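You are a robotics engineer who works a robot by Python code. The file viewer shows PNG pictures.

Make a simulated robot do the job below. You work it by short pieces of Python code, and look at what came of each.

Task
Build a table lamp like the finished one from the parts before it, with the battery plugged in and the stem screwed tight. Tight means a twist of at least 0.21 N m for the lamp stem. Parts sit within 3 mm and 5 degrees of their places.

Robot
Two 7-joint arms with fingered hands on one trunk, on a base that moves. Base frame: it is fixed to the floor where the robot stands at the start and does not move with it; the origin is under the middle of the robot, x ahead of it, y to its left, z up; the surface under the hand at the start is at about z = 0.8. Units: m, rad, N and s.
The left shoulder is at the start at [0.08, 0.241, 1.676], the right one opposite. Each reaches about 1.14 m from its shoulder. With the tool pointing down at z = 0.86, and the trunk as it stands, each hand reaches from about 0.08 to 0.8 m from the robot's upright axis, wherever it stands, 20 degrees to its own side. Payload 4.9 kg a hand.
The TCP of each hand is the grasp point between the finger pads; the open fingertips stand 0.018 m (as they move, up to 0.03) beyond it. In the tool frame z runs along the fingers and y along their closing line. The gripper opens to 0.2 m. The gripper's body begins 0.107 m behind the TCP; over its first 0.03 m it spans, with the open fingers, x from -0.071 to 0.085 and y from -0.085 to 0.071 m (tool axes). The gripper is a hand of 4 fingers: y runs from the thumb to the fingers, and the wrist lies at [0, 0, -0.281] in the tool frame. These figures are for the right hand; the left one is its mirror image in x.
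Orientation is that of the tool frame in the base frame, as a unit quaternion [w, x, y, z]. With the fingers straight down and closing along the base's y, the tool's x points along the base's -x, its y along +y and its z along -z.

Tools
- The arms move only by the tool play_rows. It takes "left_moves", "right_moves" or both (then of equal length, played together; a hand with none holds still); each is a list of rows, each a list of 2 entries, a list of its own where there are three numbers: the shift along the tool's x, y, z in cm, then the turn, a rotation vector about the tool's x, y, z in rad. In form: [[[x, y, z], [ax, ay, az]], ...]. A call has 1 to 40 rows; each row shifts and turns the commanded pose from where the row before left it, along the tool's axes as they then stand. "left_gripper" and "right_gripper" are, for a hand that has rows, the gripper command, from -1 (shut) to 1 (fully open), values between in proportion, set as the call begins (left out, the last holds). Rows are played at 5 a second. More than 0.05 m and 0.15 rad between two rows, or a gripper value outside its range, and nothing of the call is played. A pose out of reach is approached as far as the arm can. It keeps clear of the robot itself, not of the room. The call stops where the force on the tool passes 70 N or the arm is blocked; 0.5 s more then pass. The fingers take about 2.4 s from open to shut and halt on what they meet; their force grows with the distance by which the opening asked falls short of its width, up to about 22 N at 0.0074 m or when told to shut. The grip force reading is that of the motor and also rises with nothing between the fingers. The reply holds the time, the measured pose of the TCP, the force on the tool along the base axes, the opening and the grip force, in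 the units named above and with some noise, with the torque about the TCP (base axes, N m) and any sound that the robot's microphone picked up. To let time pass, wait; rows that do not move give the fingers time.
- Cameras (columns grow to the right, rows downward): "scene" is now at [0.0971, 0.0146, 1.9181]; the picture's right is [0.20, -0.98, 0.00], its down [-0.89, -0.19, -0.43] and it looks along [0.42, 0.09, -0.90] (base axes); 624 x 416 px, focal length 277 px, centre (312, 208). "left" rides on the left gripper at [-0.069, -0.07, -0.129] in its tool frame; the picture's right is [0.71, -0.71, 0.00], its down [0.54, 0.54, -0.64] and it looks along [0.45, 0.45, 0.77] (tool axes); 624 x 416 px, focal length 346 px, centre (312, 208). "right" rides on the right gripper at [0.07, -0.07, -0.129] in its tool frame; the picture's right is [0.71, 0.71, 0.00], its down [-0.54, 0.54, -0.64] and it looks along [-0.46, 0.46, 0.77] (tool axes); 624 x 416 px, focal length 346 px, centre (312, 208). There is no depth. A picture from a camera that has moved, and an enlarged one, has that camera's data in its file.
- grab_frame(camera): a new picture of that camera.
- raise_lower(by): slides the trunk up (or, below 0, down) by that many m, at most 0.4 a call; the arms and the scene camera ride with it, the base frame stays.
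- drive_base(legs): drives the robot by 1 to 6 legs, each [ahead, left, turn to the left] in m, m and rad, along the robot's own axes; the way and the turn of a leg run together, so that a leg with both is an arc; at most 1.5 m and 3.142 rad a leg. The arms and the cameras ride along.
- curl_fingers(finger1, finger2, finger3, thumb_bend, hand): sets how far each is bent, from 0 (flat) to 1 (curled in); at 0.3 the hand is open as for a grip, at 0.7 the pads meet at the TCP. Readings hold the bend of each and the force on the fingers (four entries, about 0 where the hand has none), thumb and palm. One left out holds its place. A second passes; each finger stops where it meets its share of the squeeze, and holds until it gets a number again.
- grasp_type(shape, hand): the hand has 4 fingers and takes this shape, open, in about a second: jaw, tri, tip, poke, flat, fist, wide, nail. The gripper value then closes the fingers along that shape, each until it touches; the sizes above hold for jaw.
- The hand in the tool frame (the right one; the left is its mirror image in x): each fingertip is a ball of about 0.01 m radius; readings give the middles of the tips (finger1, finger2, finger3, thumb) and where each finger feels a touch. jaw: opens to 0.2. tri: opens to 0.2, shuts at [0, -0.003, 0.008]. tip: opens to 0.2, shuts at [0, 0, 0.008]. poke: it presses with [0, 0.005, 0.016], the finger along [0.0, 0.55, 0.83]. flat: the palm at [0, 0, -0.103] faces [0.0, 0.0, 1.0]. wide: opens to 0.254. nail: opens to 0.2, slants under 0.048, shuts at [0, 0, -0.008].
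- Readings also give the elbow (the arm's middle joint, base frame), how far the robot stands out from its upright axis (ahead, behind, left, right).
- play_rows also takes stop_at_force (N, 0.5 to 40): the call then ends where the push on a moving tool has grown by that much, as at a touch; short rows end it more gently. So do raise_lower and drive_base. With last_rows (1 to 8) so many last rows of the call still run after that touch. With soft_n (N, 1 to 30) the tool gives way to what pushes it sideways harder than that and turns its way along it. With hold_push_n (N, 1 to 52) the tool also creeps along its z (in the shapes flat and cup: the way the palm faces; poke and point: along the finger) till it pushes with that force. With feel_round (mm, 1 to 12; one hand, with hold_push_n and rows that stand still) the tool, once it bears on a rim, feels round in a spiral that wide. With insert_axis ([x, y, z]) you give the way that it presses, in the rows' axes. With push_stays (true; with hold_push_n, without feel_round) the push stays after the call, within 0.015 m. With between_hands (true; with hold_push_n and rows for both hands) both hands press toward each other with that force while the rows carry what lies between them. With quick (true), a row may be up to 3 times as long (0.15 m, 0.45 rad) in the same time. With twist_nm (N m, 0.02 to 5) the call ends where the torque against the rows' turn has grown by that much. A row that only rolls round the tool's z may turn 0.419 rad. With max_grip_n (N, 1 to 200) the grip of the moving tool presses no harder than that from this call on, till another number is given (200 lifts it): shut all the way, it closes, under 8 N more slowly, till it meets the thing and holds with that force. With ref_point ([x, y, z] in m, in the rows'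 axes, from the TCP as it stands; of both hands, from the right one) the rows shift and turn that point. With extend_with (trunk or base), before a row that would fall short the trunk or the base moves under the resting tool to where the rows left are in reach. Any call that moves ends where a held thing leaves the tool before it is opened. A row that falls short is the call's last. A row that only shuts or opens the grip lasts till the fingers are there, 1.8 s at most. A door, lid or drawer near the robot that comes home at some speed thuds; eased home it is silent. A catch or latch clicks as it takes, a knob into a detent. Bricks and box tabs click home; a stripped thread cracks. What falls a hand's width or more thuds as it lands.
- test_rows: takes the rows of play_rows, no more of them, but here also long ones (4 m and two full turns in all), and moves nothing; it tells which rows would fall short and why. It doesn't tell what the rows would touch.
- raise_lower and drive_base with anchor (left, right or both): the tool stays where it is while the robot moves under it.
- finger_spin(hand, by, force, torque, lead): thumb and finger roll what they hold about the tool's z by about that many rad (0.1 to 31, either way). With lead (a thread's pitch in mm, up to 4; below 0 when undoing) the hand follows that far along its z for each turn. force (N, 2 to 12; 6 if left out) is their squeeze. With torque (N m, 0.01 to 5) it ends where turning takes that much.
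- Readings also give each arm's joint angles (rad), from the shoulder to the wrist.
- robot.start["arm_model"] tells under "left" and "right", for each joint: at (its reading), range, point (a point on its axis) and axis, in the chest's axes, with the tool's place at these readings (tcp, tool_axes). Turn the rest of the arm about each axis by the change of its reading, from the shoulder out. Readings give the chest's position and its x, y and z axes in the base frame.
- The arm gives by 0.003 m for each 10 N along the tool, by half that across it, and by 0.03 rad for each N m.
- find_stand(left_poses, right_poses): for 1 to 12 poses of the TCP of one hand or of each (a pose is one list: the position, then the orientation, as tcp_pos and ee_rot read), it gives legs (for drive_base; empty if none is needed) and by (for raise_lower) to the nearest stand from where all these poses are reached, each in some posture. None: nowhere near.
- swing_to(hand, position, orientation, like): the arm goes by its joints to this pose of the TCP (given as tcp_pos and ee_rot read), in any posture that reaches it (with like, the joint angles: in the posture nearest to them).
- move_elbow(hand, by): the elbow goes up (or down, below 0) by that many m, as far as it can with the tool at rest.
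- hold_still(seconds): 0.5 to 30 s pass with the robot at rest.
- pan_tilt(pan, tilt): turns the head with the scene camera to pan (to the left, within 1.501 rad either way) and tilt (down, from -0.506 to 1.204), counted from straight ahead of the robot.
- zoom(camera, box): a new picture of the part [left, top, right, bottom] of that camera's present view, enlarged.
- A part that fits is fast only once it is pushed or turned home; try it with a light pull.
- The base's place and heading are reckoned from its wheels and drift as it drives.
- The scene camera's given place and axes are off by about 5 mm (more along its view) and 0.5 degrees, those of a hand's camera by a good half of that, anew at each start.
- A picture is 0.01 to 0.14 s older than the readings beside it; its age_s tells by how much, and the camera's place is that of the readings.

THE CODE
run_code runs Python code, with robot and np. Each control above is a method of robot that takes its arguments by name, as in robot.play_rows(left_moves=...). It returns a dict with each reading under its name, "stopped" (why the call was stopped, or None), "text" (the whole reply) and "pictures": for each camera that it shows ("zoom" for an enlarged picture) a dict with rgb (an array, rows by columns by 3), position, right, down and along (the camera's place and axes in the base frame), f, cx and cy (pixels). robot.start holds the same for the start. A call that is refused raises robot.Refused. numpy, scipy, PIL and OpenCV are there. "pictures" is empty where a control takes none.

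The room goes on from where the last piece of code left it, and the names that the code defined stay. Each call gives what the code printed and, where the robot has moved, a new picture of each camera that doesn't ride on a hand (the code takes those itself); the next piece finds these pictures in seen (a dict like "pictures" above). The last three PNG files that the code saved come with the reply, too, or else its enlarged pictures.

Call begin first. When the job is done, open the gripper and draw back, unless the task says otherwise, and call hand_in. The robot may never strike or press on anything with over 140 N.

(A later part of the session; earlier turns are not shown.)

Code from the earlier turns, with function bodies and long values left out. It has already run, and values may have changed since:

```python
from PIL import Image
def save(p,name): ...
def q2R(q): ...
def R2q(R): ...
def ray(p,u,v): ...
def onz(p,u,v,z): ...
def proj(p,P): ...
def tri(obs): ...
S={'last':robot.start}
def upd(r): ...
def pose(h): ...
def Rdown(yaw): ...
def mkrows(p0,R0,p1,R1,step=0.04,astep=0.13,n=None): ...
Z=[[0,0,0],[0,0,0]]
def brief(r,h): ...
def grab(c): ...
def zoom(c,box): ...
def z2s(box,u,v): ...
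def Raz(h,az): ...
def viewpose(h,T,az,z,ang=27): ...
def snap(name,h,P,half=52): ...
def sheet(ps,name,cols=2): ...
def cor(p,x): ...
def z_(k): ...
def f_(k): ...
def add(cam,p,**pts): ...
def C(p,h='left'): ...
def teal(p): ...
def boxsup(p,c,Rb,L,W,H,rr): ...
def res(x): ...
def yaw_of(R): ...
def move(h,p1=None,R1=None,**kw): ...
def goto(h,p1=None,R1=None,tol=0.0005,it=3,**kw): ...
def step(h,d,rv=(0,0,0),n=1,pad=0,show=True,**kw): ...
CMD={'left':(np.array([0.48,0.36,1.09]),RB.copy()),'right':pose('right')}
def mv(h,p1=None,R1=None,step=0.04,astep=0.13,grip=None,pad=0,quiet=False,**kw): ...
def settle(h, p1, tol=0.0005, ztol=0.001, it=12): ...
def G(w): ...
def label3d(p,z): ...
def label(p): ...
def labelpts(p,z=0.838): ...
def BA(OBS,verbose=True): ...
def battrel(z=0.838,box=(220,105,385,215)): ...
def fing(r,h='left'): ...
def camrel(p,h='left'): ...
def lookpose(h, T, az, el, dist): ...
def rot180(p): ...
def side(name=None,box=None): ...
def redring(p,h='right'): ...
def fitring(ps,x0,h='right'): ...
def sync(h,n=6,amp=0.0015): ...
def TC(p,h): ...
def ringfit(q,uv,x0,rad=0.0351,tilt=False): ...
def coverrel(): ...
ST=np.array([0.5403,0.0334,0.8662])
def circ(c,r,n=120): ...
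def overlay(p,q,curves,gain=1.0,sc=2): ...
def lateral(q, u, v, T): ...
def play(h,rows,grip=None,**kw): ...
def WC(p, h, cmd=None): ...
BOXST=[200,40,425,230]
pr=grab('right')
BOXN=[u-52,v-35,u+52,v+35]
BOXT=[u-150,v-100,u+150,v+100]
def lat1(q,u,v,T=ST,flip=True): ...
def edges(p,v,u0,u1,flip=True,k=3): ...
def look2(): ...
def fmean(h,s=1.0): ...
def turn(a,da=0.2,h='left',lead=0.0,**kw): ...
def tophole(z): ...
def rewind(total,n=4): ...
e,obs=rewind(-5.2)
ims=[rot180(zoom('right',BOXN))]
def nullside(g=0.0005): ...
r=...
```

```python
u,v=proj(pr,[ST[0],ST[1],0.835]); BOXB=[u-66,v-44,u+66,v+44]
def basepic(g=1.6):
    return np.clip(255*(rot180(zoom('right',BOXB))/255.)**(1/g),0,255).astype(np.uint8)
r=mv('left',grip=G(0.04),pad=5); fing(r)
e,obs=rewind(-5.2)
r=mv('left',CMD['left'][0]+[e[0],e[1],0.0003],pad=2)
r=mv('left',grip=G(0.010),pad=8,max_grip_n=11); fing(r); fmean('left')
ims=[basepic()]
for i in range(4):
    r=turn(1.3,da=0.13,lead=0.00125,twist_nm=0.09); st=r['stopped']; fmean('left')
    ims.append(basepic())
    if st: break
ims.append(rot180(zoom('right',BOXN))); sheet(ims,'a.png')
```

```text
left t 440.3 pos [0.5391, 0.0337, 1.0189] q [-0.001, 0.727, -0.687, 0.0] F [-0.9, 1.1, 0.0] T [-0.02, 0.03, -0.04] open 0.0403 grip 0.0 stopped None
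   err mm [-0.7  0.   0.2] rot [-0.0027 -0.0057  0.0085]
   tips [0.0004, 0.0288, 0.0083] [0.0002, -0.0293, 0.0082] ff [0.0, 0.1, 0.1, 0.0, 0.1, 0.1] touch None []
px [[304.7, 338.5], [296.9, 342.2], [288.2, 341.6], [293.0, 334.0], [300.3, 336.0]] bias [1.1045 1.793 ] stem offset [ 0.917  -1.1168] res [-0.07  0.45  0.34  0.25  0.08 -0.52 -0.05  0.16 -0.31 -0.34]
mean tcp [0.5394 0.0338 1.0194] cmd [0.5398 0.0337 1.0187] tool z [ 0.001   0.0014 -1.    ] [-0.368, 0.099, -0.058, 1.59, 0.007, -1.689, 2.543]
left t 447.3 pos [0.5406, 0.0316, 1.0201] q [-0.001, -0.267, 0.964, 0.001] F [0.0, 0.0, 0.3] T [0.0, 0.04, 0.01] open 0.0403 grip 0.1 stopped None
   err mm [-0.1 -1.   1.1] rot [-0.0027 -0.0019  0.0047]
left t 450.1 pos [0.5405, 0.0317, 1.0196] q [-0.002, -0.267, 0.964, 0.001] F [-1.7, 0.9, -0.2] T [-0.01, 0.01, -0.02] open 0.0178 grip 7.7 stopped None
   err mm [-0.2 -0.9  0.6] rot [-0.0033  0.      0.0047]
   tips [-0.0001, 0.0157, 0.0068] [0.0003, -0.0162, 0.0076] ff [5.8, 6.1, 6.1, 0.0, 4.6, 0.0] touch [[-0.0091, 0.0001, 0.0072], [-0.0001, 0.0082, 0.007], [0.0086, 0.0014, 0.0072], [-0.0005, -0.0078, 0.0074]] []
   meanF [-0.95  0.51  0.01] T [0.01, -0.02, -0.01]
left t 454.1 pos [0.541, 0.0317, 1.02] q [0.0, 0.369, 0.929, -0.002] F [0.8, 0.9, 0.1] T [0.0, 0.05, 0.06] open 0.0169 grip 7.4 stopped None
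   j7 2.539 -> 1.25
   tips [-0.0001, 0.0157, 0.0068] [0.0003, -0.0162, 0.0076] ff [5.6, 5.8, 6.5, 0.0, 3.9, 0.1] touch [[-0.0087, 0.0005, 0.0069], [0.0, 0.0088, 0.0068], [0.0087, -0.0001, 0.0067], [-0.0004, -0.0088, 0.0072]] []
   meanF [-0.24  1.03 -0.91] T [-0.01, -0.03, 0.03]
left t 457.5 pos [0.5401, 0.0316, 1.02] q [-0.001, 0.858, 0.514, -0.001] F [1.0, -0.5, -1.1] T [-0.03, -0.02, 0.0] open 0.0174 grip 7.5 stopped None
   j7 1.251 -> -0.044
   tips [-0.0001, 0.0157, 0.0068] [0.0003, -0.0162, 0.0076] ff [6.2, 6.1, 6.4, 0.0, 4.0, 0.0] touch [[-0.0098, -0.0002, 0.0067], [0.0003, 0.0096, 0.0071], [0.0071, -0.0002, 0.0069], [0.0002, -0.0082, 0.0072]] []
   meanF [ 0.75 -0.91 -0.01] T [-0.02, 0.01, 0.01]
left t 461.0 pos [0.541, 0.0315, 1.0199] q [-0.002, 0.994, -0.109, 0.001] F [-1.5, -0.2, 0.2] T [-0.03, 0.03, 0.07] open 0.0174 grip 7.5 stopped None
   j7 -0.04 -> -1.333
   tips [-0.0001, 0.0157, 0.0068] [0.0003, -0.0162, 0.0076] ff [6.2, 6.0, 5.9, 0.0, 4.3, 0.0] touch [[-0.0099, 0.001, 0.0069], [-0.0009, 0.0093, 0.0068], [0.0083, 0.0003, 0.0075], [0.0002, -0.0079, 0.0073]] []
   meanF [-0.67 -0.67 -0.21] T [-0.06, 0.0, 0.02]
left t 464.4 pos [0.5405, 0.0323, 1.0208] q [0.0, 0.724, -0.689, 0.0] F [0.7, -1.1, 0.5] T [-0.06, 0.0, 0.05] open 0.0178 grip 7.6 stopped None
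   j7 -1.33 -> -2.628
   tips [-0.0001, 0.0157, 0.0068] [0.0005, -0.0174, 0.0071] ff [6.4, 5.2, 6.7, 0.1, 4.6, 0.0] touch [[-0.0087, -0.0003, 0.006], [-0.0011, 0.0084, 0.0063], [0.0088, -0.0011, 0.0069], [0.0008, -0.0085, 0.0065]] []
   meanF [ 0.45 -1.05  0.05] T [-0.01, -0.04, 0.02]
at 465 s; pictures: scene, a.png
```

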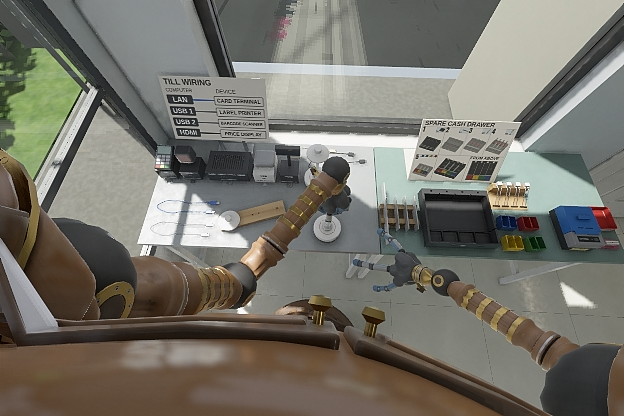

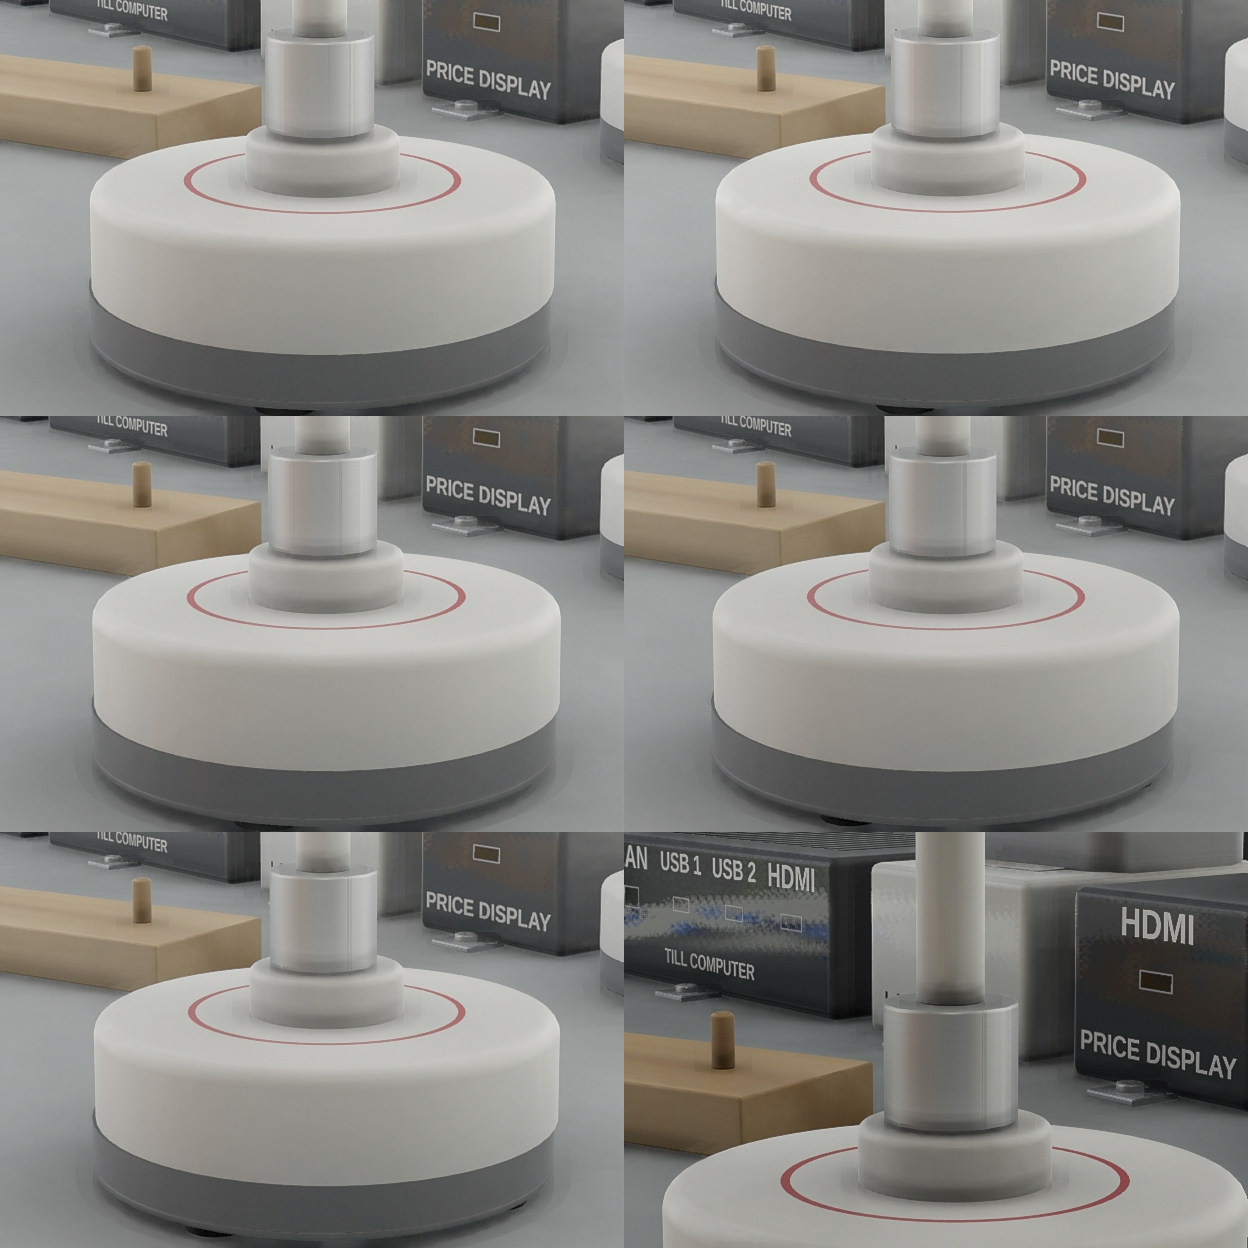

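```python
r=mv('left',grip=G(0.04),pad=5); fing(r)
e,obs=rewind(-5.2)
r=mv('left',CMD['left'][0]+[e[0],e[1],0.001],pad=2)
r=mv('left',grip=G(0.008),pad=8,max_grip_n=20); fing(r); fmean('left')
ims=[basepic(),zoom('left',BOXST)]
r=play('left',[Z]*10,hold_push_n=10); brief(r,'left'); fing(r); fmean('left')
ims+=[basepic(),zoom('left',BOXST)]; sheet(ims,'a.png')
```

```text
left t 468.1 pos [0.5402, 0.0318, 1.0212] q [-0.001, 0.726, -0.688, 0.0] F [0.5, 0.2, -0.5] T [-0.02, -0.01, -0.01] open 0.039 grip 0.0 stopped None
   err mm [-0.5 -0.8  3.3] rot [-0.0027 -0.0057  0.0056]
   tips [0.0, 0.0298, 0.0083] [0.0, -0.0304, 0.0094] ff [0.0, 0.1, 0.1, 0.0, 0.0, 0.0] touch None []
px [[296.5, 333.7], [299.1, 337.5], [293.8, 337.8], [290.3, 332.2], [297.1, 333.3]] bias [0.2595 1.2845] stem offset [ 0.7538 -0.2661] res [ 0.36 -0.3  -0.26  0.21 -0.2   0.01  0.56  0.1  -0.46 -0.02]
mean tcp [0.5405 0.0321 1.021 ] cmd [0.5407 0.0326 1.0179] tool z [ 0.0017  0.0005 -1.    ] [-0.367, 0.105, -0.063, 1.585, 0.007, -1.691, 2.548]
left t 474.4 pos [0.5412, 0.032, 1.0219] q [-0.001, -0.267, 0.964, 0.0] F [0.7, 0.2, -0.2] T [0.01, 0.03, 0.01] open 0.039 grip 0.0 stopped None
   err mm [-0.2 -0.3  3. ] rot [-0.0047 -0.0024  0.0047]
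left t 477.6 pos [0.5416, 0.0328, 1.0213] q [-0.001, -0.267, 0.964, 0.001] F [-1.2, -0.8, 0.6] T [-0.02, -0.04, -0.02] open 0.0158 grip 20.0 stopped None
   err mm [0.2 0.5 2.4] rot [-0.0027 -0.0019  0.0047]
   tips [0.0001, 0.0146, 0.0071] [-0.0001, -0.0147, 0.0067] ff [16.0, 16.4, 16.3, 0.0, 17.2, 0.0] touch [[-0.0087, -0.0011, 0.0072], [0.0018, 0.0087, 0.0072], [0.0086, 0.0011, 0.0069], [-0.0014, -0.0091, 0.0067]] []
   meanF [-0.66 -0.52  0.17] T [-0.04, 0.0, 0.02]
left t 480.8 pos [0.5409, 0.032, 1.0191] q [0.0, -0.267, 0.964, 0.0] F [-3.3, 0.8, 10.6] T [-0.03, 0.08, 0.0] open 0.0161 grip 20.6 stopped None
   tips [0.0004, 0.0162, 0.007] [-0.0001, -0.0147, 0.0067] ff [18.5, 20.8, 19.9, 0.0, 19.2, 0.1] touch [[-0.009, -0.0001, 0.0057], [0.0013, 0.0091, 0.0074], [0.0092, 0.001, 0.0065], [-0.001, -0.0088, 0.0068]] []
   meanF [-3.51  0.7  10.37] T [-0.01, 0.04, 0.0]
at 482 s; pictures: scene, a.png
```

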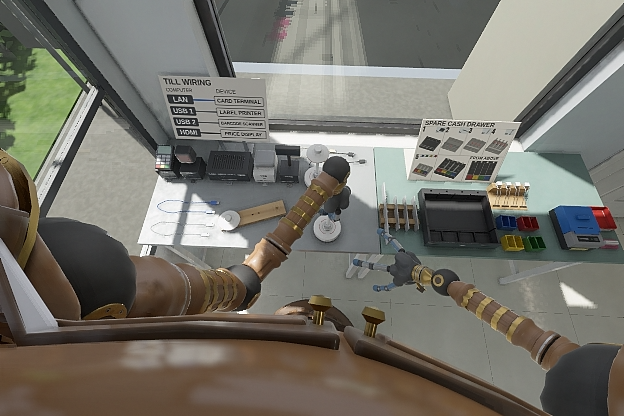

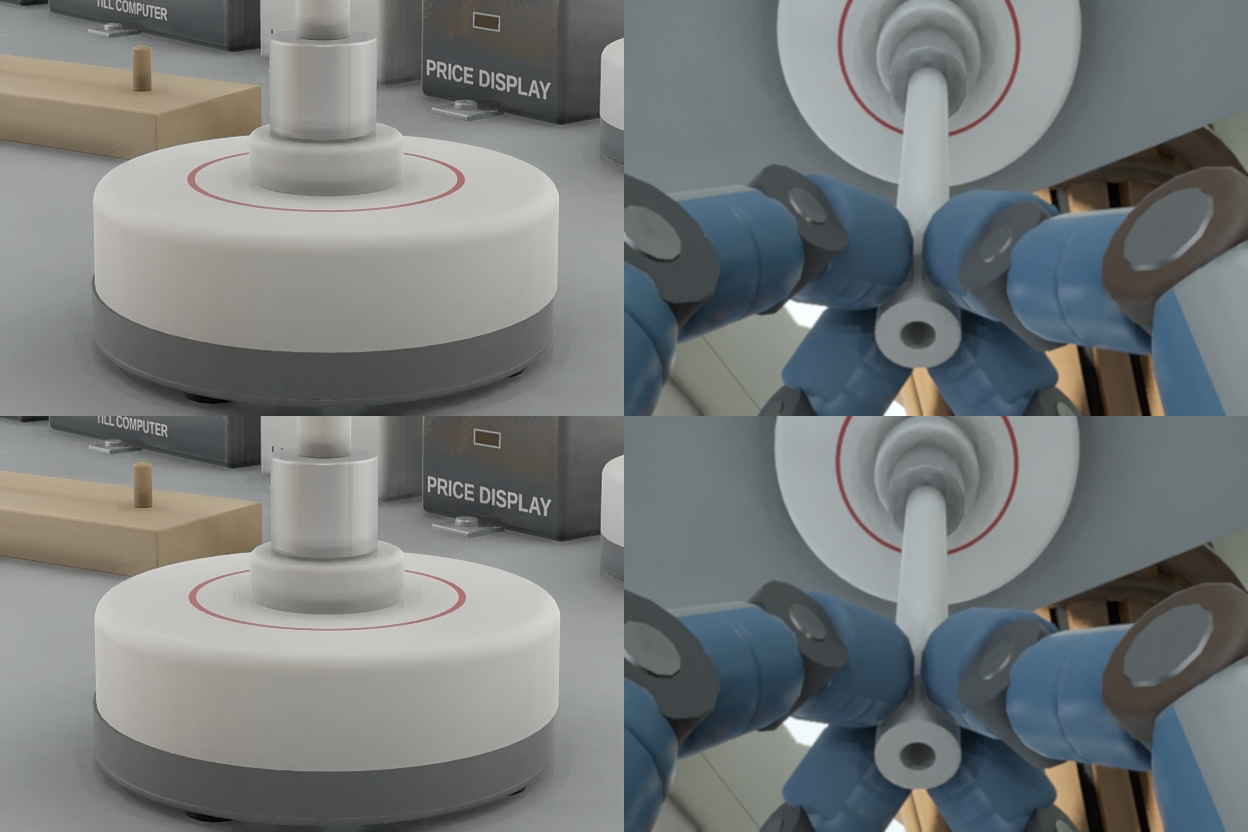

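```python
def tq(n=8):
    T=[];F=[]
    for i in range(n):
        r=upd(robot.hold_still(seconds=0.5)); T.append(r['left_ft_torque']); F.append(r['left_mean force'])
    T=np.array(T); print('   torque mean',T.mean(0),'Tz',T[:,2],'F',np.mean(F,0)); return T[:,2].mean()
play('left',[[(CMD['left'][1].T@np.array([-0.0009,0.0002,0])*100).tolist(),[0,0,0]],Z,Z],hold_push_n=10); tq(4)
ims=[]
for i in range(4):
    r=turn(0.8,da=0.05,hold_push_n=10,twist_nm=0.12); st=r['stopped']; t=tq(3)
    ims.append(basepic())
    if st or t>0.15: break
sheet(ims,'a.png')
```

```text
torque mean [-0.0275  0.0075  0.005 ] Tz [ 0.04  0.   -0.03  0.01] F [-1.8825  0.385   9.945 ]
left t 488.1 pos [0.5407, 0.032, 1.019] q [0.002, 0.124, 0.992, 0.001] F [-3.6, 1.5, 9.2] T [-0.01, 0.02, 0.01] open 0.016 grip 20.6 stopped None
   j7 2.541 -> 1.758
   tips [0.0019, 0.0158, 0.0072] [-0.0001, -0.0147, 0.0067] ff [16.8, 18.8, 19.3, 0.0, 20.1, 0.0] touch [[-0.0087, -0.0001, 0.0061], [0.0016, 0.0085, 0.0066], [0.0087, 0.0011, 0.0073], [-0.0002, -0.0074, 0.0074]] []
   torque mean [0.02 0.04 0.02] Tz [0.01 0.02 0.03] F [-3.13    0.6133 10.02  ]
left t 493.2 pos [0.5404, 0.0321, 1.0188] q [0.003, 0.502, 0.865, 0.001] F [-3.5, 0.9, 10.7] T [0.0, 0.08, 0.02] open 0.016 grip 20.4 stopped None
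   j7 1.758 -> 0.96
   tips [-0.0004, 0.0149, 0.0069] [-0.0001, -0.0147, 0.0067] ff [16.8, 19.3, 18.0, 0.1, 22.5, 0.0] touch [[-0.0083, -0.0001, 0.0053], [0.0007, 0.0087, 0.0076], [0.0091, 0.0003, 0.0067], [0.0001, -0.0083, 0.0067]] []
   torque mean [0.0133 0.0167 0.0433] Tz [0.05 0.06 0.02] F [-3.14    0.9267 10.2867]
left t 498.4 pos [0.5406, 0.0324, 1.0186] q [0.001, 0.8, 0.6, 0.001] F [-3.0, 0.4, 9.9] T [0.04, 0.04, 0.09] open 0.016 grip 19.9 stopped None
   j7 0.958 -> 0.159
   tips [-0.0004, 0.0149, 0.0069] [-0.0001, -0.0147, 0.0067] ff [17.4, 19.1, 16.5, 0.0, 23.3, 0.0] touch [[-0.0089, -0.0006, 0.0056], [0.0008, 0.0087, 0.0063], [0.0091, 0.0011, 0.0071], [-0.0001, -0.0083, 0.0068]] []
   torque mean [-0.01    0.0233  0.04  ] Tz [0.02 0.05 0.05] F [-3.2333  0.1533 10.0367]
left t 503.4 pos [0.541, 0.0319, 1.0181] q [0.002, 0.97, 0.243, 0.003] F [-2.8, 1.9, 9.8] T [0.03, 0.02, 0.03] open 0.0161 grip 20.2 stopped None
   j7 0.159 -> -0.634
   tips [0.0006, 0.0154, 0.007] [-0.0001, -0.0147, 0.0067] ff [17.7, 19.6, 16.2, 0.0, 24.0, 0.0] touch [[-0.0087, -0.0001, 0.0056], [0.0012, 0.0092, 0.006], [0.0092, 0.0005, 0.0075], [-0.0006, -0.0095, 0.0072]] []
   torque mean [0.0167 0.0433 0.05  ] Tz [0.05 0.07 0.03] F [-3.21    2.1867 10.3667]
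at 505 s; pictures: scene, a.png
```

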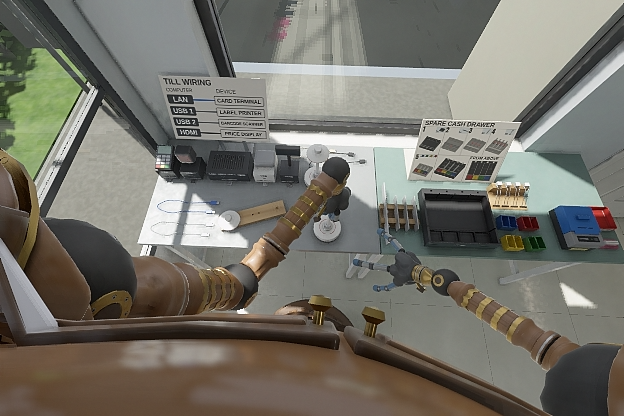

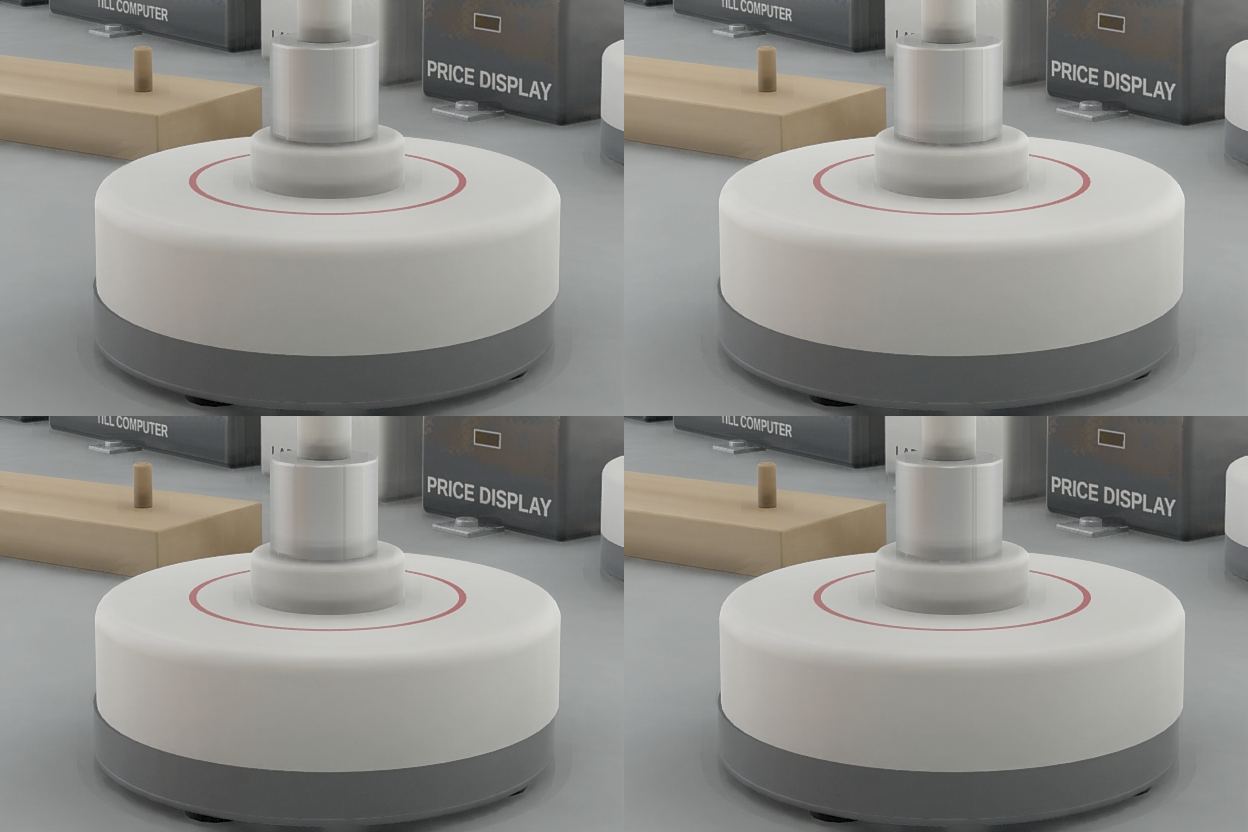

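```python
play('left',[[(CMD['left'][1].T@np.array([-0.0007,0.0004,0])*100).tolist(),[0,0,0]],Z,Z],hold_push_n=10); tq(2)
ims=[]
for i in range(3):
    r=turn(0.65,da=0.04,hold_push_n=10,twist_nm=0.12); st=r['stopped']; t=tq(3)
    ims.append(basepic())
    if st or t>0.15: break
ims.append(rot180(zoom('right',BOXN))); sheet(ims,'a.png')
```

```text
torque mean [0.025 0.035 0.01 ] Tz [0.01 0.01] F [-1.635  1.48   9.565]
left t 510.7 pos [0.541, 0.0322, 1.0179] q [0.0, 0.997, -0.08, 0.001] F [-1.8, 0.6, 10.1] T [-0.04, 0.03, 0.02] open 0.016 grip 19.7 stopped None
   j7 -0.634 -> -1.278
   tips [0.0005, 0.0147, 0.0073] [-0.0001, -0.0147, 0.0067] ff [17.0, 20.9, 16.2, 0.1, 22.8, 0.0] touch [[-0.0087, 0.0004, 0.0055], [0.0011, 0.0088, 0.0076], [0.0088, 0.0009, 0.0074], [-0.0005, -0.008, 0.0071]] []
   torque mean [-0.0367  0.0067  0.0133] Tz [0.03 0.   0.01] F [-0.8167  0.5233 10.1167]
left t 516.3 pos [0.5412, 0.0322, 1.0177] q [0.002, 0.919, -0.395, 0.001] F [-0.8, 0.9, 9.7] T [-0.01, -0.02, 0.03] open 0.016 grip 20.2 stopped None
   j7 -1.278 -> -1.927
   tips [0.0005, 0.0147, 0.0073] [-0.0001, -0.0147, 0.0067] ff [16.9, 21.0, 16.4, 0.0, 22.7, 0.1] touch [[-0.0088, 0.0, 0.0071], [0.0008, 0.0093, 0.007], [0.009, 0.0004, 0.0072], [0.0005, -0.0083, 0.0066]] []
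   torque mean [-0.0267  0.02    0.01  ] Tz [ 0.04  0.   -0.01] F [-0.5467  0.3267  9.71  ]
left t 521.7 pos [0.5404, 0.0328, 1.0182] q [0.0, 0.746, -0.666, 0.002] F [-0.8, -0.1, 8.5] T [-0.01, 0.04, 0.01] open 0.0171 grip 19.9 stopped None
   j7 -1.927 -> -2.569
   tips [0.0005, 0.0147, 0.0073] [-0.0005, -0.0144, 0.0061] ff [17.6, 21.3, 17.0, 0.0, 22.2, 0.0] touch [[-0.0089, 0.0003, 0.0064], [0.0001, 0.0085, 0.0069], [0.0091, 0.0014, 0.0066], [-0.0003, -0.0075, 0.0053]] []
   torque mean [-0.0133  0.0433  0.0433] Tz [0.02 0.08 0.03] F [-0.3533  0.2667  9.55  ]
at 523 s; pictures: scene, a.png
```

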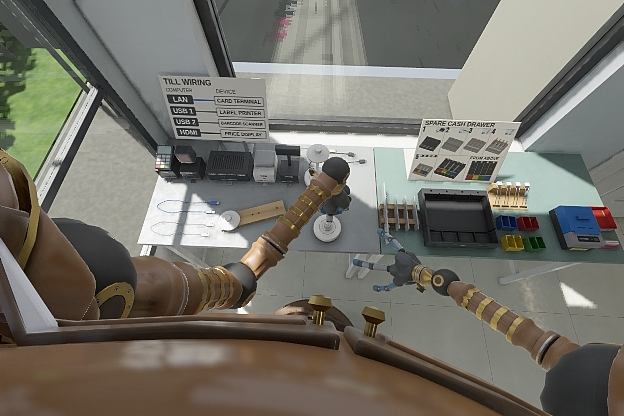

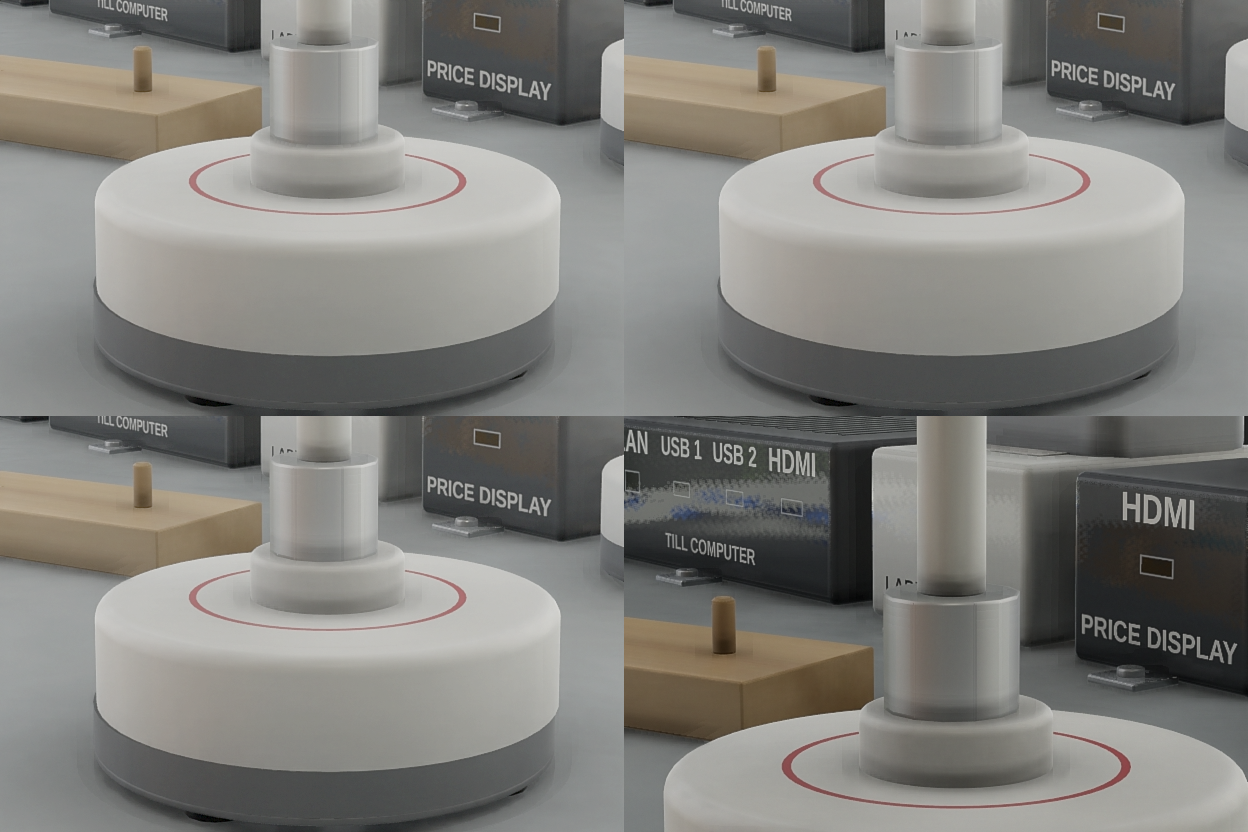

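```python
def regrip(total=-5.1,dz=0.0005):
    r=play('left',[Z]*6,hold_push_n=1)
    r=mv('left',grip=G(0.04),pad=5); fing(r)
    e,obs=rewind(total)
    r=mv('left',CMD['left'][0]+[e[0]-0.0004,e[1],dz],pad=2)
    r=mv('left',grip=G(0.008),pad=8,max_grip_n=22); fing(r); fmean('left')
    r=play('left',[Z]*10,hold_push_n=10); brief(r,'left'); fing(r); return fmean('left')
f=regrip()
ims=[zoom('left',BOXST)]
for i in range(4):
    r=turn(0.6,da=0.04,hold_push_n=10,twist_nm=0.12); st=r['stopped']; t=tq(3)
    ims.append(basepic())
    if st or t>0.15: break
ims.append(rot180(zoom('right',BOXN))); sheet(ims,'a.png')
```

```text
left t 527.9 pos [0.5402, 0.0331, 1.0159] q [0.0, 0.746, -0.666, 0.001] F [-0.6, -0.2, 1.0] T [-0.02, 0.01, 0.04] open 0.0408 grip 0.1 stopped None
   err mm [-0.3 -0.8 -2.4] rot [0. 0. 0.]
   tips [-0.0003, 0.0295, 0.0073] [0.0006, -0.0295, 0.0076] ff [0.1, 0.0, 0.0, 0.1, 0.0, 0.0] touch None []
px [[301.4, 340.8], [300.0, 351.8], [289.0, 352.2], [287.9, 339.8], [299.0, 341.0]] bias [2.2514 3.2583] stem offset [ 1.6965 -0.8062] res [ 0.95  0.21 -0.18 -0.09 -0.34 -0.5   0.4   0.52 -0.83 -0.14]
mean tcp [0.5395 0.0334 1.016 ] cmd [0.5405 0.0339 1.0183] tool z [-0.001   0.0011 -1.    ] [-0.361, 0.101, -0.066, 1.578, 0.007, -1.679, 2.501]
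left t 533.9 pos [0.541, 0.0327, 1.0167] q [0.0, -0.245, 0.969, 0.002] F [0.0, 0.1, 0.7] T [0.01, -0.03, 0.04] open 0.0408 grip 0.1 stopped None
   err mm [-0.8 -0.4 -2.1] rot [ 0.0052  0.0025 -0.0055]
left t 537.1 pos [0.5409, 0.0326, 1.0152] q [0.0, -0.245, 0.969, 0.002] F [-1.2, -0.4, -3.8] T [-0.02, 0.0, -0.03] open 0.016 grip 22.0 stopped None
   err mm [-0.9 -0.5 -3.6] rot [ 0.0052  0.0025 -0.0055]
   tips [0.0001, 0.0152, 0.0064] [-0.0002, -0.0149, 0.0067] ff [17.3, 17.9, 16.4, 0.0, 18.5, 0.0] touch [[-0.0093, -0.0009, 0.0069], [0.0004, 0.0086, 0.0064], [0.0085, 0.0005, 0.0074], [-0.0011, -0.0085, 0.0073]] []
   meanF [ 0.07  0.08 -4.35] T [0.0, 0.02, -0.01]
left t 540.4 pos [0.5427, 0.0312, 1.0142] q [0.0, -0.245, 0.97, 0.001] F [-2.9, 0.9, 9.2] T [-0.01, 0.03, 0.01] open 0.0163 grip 22.4 stopped None
   tips [0.0001, 0.0152, 0.0064] [-0.0002, -0.0149, 0.0067] ff [19.1, 21.3, 19.2, 0.0, 22.2, 0.1] touch [[-0.0087, -0.0011, 0.0076], [0.0006, 0.0087, 0.0061], [0.0098, 0.0008, 0.0072], [-0.0009, -0.0081, 0.0073]] []
   meanF [-3.04  0.32  9.72] T [0.0, 0.02, 0.0]
left t 544.8 pos [0.5423, 0.0313, 1.0135] q [0.002, 0.05, 0.999, 0.0] F [-2.3, 0.3, 9.5] T [0.04, 0.05, 0.06] open 0.0163 grip 22.2 stopped None
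   j7 2.496 -> 1.904
   tips [0.0017, 0.0148, 0.0066] [-0.0002, -0.0149, 0.0067] ff [19.1, 21.6, 21.8, 0.0, 22.3, 0.0] touch [[-0.0081, -0.0017, 0.0069], [0.0012, 0.0088, 0.0069], [0.0098, 0.0017, 0.0074], [-0.0012, -0.0089, 0.0075]] []
   torque mean [0.02 0.04 0.06] Tz [0.07 0.03 0.08] F [-2.7     0.15    9.6467]
left t 550.8 pos [0.5423, 0.0311, 1.0134] q [0.002, 0.341, 0.94, 0.0] F [-1.7, 0.7, 8.3] T [0.05, -0.01, 0.17] open 0.0165 grip 21.9 stopped None
   j7 1.904 -> 1.312
   tips [0.001, 0.0151, 0.0067] [-0.0002, -0.0149, 0.0067] ff [17.6, 20.7, 22.3, 0.0, 21.5, 0.0] touch [[-0.0079, 0.0008, 0.0077], [0.0013, 0.0094, 0.0079], [0.0097, 0.0002, 0.0077], [0.0004, -0.0086, 0.0068]] []
   torque mean [ 0.01   -0.0133  0.1633] Tz [0.14 0.16 0.19] F [-2.59    0.3567  9.1333]
at 552 s; pictures: scene, a.png
```

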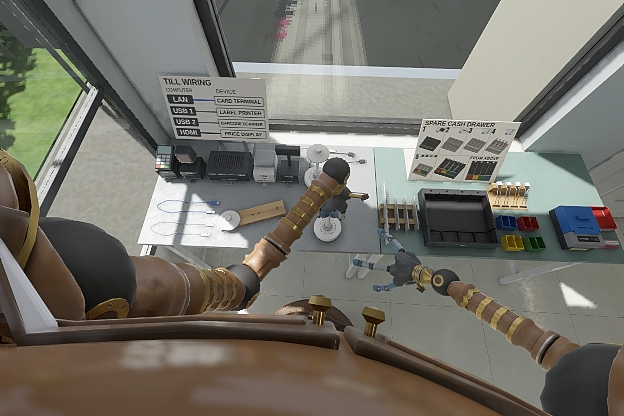

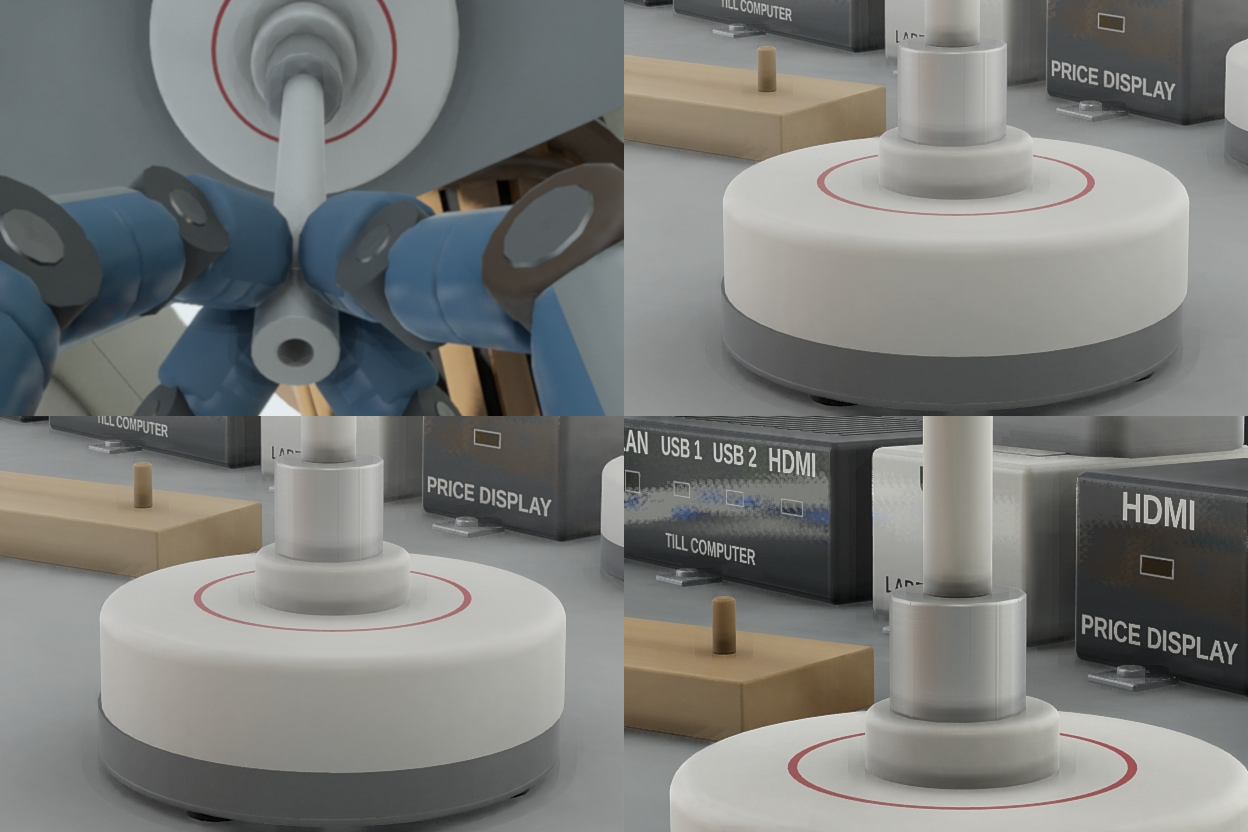

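```python
ims=[]
for i in range(6):
    r=turn(0.12,da=0.02,hold_push_n=10,twist_nm=0.15); st=r['stopped']; t=tq(5)
    ims.append(basepic())
    if t>0.275 or st: break
ims.append(zoom('left',BOXST)); sheet(ims[-4:],'a.png')
```

```text
left t 554.1 pos [0.5424, 0.0311, 1.0132] q [0.004, 0.397, 0.918, 0.001] F [-2.4, 1.3, 8.8] T [0.0, 0.0, 0.19] open 0.0169 grip 22.6 stopped None
   j7 1.312 -> 1.196
   tips [-0.0004, 0.015, 0.0069] [0.0002, -0.0152, 0.0063] ff [18.2, 21.6, 21.6, 0.0, 22.0, 0.0] touch [[-0.0094, 0.0001, 0.0072], [-0.0002, 0.0083, 0.0073], [0.0091, -0.0003, 0.0074], [-0.0002, -0.0089, 0.0061]] []
   torque mean [ 0.008 -0.016  0.204] Tz [0.17 0.19 0.23 0.2  0.23] F [-2.698  0.974  9.114]
left t 558.3 pos [0.5422, 0.0311, 1.0132] q [0.004, 0.448, 0.894, 0.002] F [-0.6, 0.4, 7.8] T [0.0, -0.02, 0.21] open 0.0169 grip 22.5 stopped None
   j7 1.196 -> 1.082
   tips [-0.0004, 0.015, 0.0069] [0.0002, -0.0152, 0.0063] ff [18.7, 22.4, 21.4, 0.0, 21.6, 0.0] touch [[-0.0089, 0.0013, 0.0072], [-0.0004, 0.0097, 0.0065], [0.0094, -0.0003, 0.006], [-0.0002, -0.0078, 0.0063]] []
   torque mean [ 0.01  -0.006  0.22 ] Tz [0.22 0.21 0.23 0.22 0.22] F [-0.762  1.228  8.92 ]
left t 562.6 pos [0.5424, 0.0313, 1.013] q [0.003, 0.502, 0.865, 0.0] F [-1.6, 1.3, 9.0] T [0.01, -0.01, 0.28] open 0.0167 grip 22.1 stopped None
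   j7 1.082 -> 0.958
   tips [-0.0004, 0.015, 0.0069] [0.0, -0.0146, 0.0073] ff [18.3, 23.2, 20.1, 0.0, 23.3, 0.0] touch [[-0.0088, 0.0012, 0.0065], [0.0, 0.0089, 0.0074], [0.009, -0.0009, 0.0073], [0.0002, -0.0091, 0.007]] []
   torque mean [-0.002 -0.032  0.244] Tz [0.24 0.25 0.24 0.24 0.25] F [-1.168  0.664  8.962]
left t 566.8 pos [0.5416, 0.0319, 1.0118] q [0.002, 0.553, 0.833, -0.001] F [-1.6, 1.6, 8.3] T [-0.01, 0.05, 0.29] open 0.017 grip 21.8 stopped None
   j7 0.958 -> 0.84
   tips [-0.0004, 0.015, 0.0069] [0.0, -0.0147, 0.0055] ff [16.6, 23.9, 18.9, 0.0, 22.9, 0.0] touch [[-0.0088, -0.0007, 0.0063], [-0.001, 0.0085, 0.0056], [0.0088, -0.0018, 0.0062], [0.0011, -0.0085, 0.0054]] []
   torque mean [0.026 0.026 0.244] Tz [0.29 0.24 0.24 0.22 0.23] F [-1.348  0.7    8.102]
left t 571.1 pos [0.543, 0.0308, 1.0104] q [0.001, 0.602, 0.798, 0.0] F [-2.0, 1.4, 3.7] T [0.01, 0.06, 0.18] open 0.0168 grip 22.1 stopped None
   j7 0.836 -> 0.717
   tips [0.0001, 0.0158, 0.0072] [0.0, -0.0147, 0.0055] ff [17.5, 21.6, 16.6, 0.1, 19.8, 0.0] touch [[-0.0091, 0.0012, 0.0046], [-0.0006, 0.0097, 0.0051], [0.008, -0.0004, 0.005], [0.0, -0.009, 0.005]] []
   torque mean [-0.024 -0.07  -0.012] Tz [ 0.07 -0.02 -0.01 -0.06 -0.04] F [ 1.024 -0.402 -0.058]
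left t 575.2 pos [0.5421, 0.0323, 1.0067] q [0.0, 0.654, 0.757, 0.003] F [1.0, -1.1, 8.6] T [0.1, -0.03, -0.02] open 0.0163 grip 21.8 stopped None
   j7 0.709 -> 0.59
   tips [-0.0012, 0.0123, 0.0061] [0.0002, -0.0132, 0.0062] ff [13.6, 22.7, 23.4, 0.0, 21.4, 0.1] touch [[-0.0061, -0.0004, 0.005], [-0.0003, 0.0075, 0.0067], [0.0087, 0.0006, 0.006], [0.0011, -0.0071, 0.0044]] []
   torque mean [ 0.044 -0.016 -0.036] Tz [-0.01 -0.03 -0.07 -0.04 -0.03] F [ 0.85  -1.238  9.134]
at 578 s; pictures: scene, a.png
```

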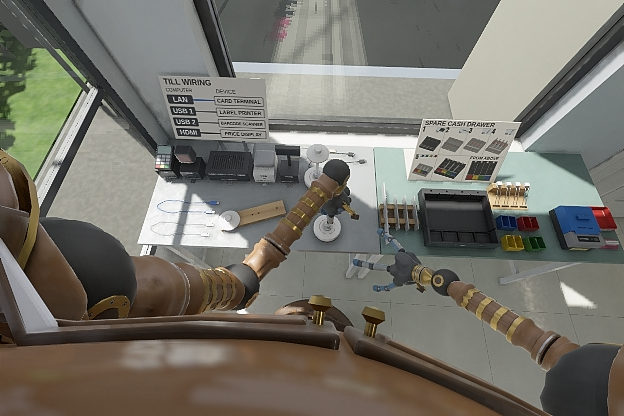

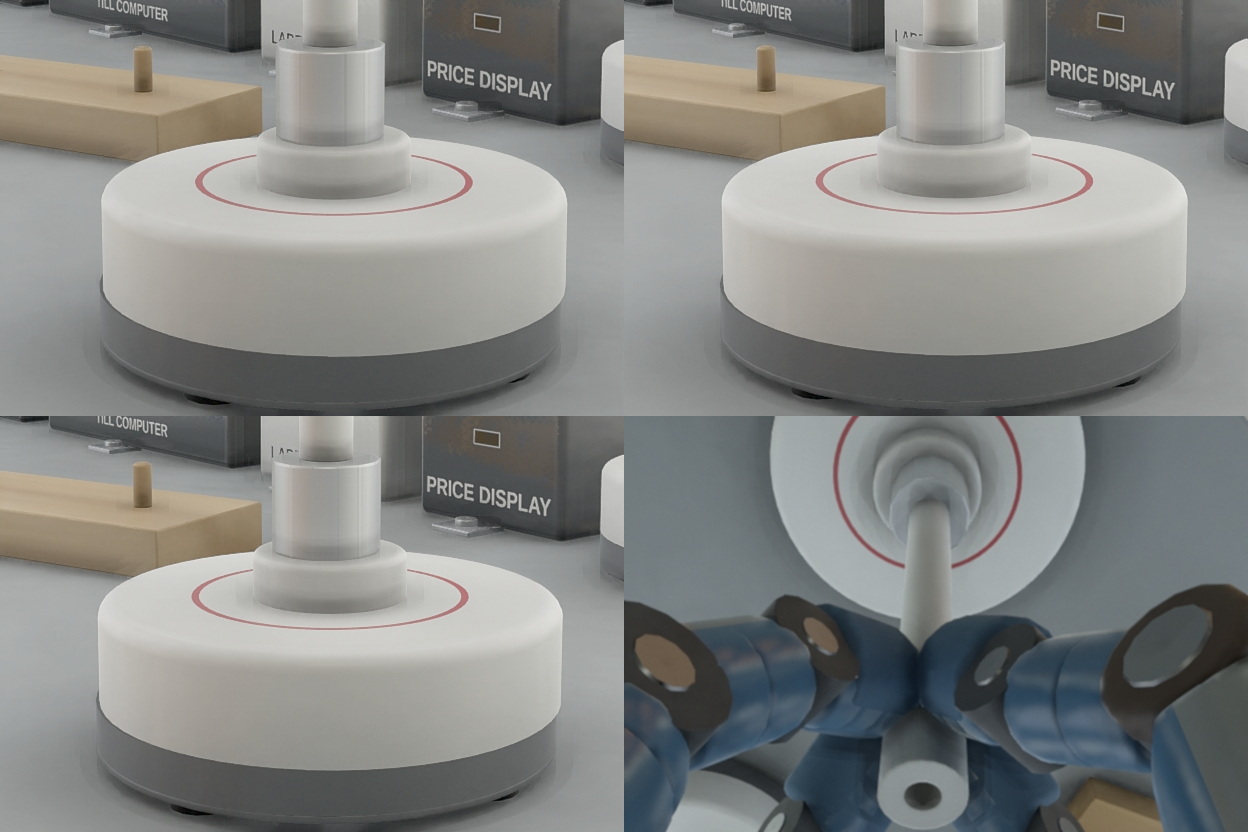

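```python
r=play('left',[Z]*8,hold_push_n=1); brief(r,'left')
r=mv('left',grip=G(0.04),pad=5); fing(r)
sync('left',4)
r=mv('left',[CMD['left'][0][0],CMD['left'][0][1],1.0245],step=0.004,pad=2)
e,obs=rewind(2.4,n=2)
e,obs=rewind(-4.2,n=4)
r=mv('left',CMD['left'][0]+[e[0]-0.0004,e[1],0],pad=2)
zz=zoom('left',BOXST); print(tophole(zz)); save(zz,'z1.png'); Image.fromarray(rot180(zoom('right',BOXT))).save('z2.png'); Image.fromarray(basepic()).save('z3.png')
```

```text
left t 579.5 pos [0.5421, 0.0325, 1.0071] q [0.0, 0.654, 0.757, 0.002] F [1.6, -3.2, 2.2] T [-0.02, -0.04, -0.02] open 0.0162 grip 21.6 stopped None
left t 582.3 pos [0.5407, 0.0325, 1.0031] q [-0.001, 0.654, 0.757, 0.001] F [-0.1, -0.4, 0.6] T [0.02, -0.04, -0.03] open 0.0401 grip 0.0 stopped None
   err mm [-1.4  0.  -4. ] rot [-0.0002  0.0028  0.    ]
   tips [0.0002, 0.0294, 0.0077] [0.0003, -0.0307, 0.0078] ff [0.1, 0.1, 0.0, 0.0, 0.0, 0.0] touch None []
sync left [-0.3   -0.5   -2.975] sd [0.7246 0.255  0.3897] [-0.0001  0.0007  0.    ]
left t 586.3 pos [0.5406, 0.0335, 1.0253] q [0.0, 0.654, 0.757, 0.002] F [-0.2, 0.0, 1.0] T [0.01, -0.03, -0.01] open 0.0401 grip 0.1 stopped None
   err mm [-1.2  1.5  0.8] rot [ 0.0001 -0.0007 -0.    ]
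px [[289.4, 321.9], [299.1, 320.6], [299.3, 315.5]] bias [-3.4317 -1.7955] stem offset [1.3065 0.6743] res [ 0.13 -0.11 -0.07  0.27 -0.05 -0.16]
mean tcp [0.5412 0.0331 1.0249] cmd [0.5418 0.032  1.0245] tool z [ 0.002   0.0029 -1.    ] [-0.129, 0.108, -0.328, 1.599, 0.031, -1.695, -1.798]
px [[299.3, 315.5], [302.7, 319.8], [295.4, 327.0], [292.0, 323.2], [290.9, 315.7]] bias [-2.631  -1.7755] stem offset [0.9993 1.0398] res [ 0.28 -0.23  0.18  0.32 -0.21 -0.69 -0.32  0.1   0.06  0.5 ]
mean tcp [0.5415 0.0332 1.0247] cmd [0.5418 0.032  1.0245] tool z [ 0.0006  0.0022 -1.    ] [-0.356, 0.106, -0.073, 1.593, 0.009, -1.702, 2.382]
left t 594.6 pos [0.5413, 0.0343, 1.0255] q [-0.002, -0.186, 0.983, 0.002] F [0.0, -0.2, -0.3] T [0.02, 0.02, -0.01] open 0.0401 grip 0.0 stopped None
   err mm [-1.1  1.3  1. ] rot [ 0.0002  0.0066 -0.0009]
(np.float64(296.9346629986245), np.float64(315.69119669876204))
at 595 s; pictures: scene, z1.png, z2.png, z3.png
```

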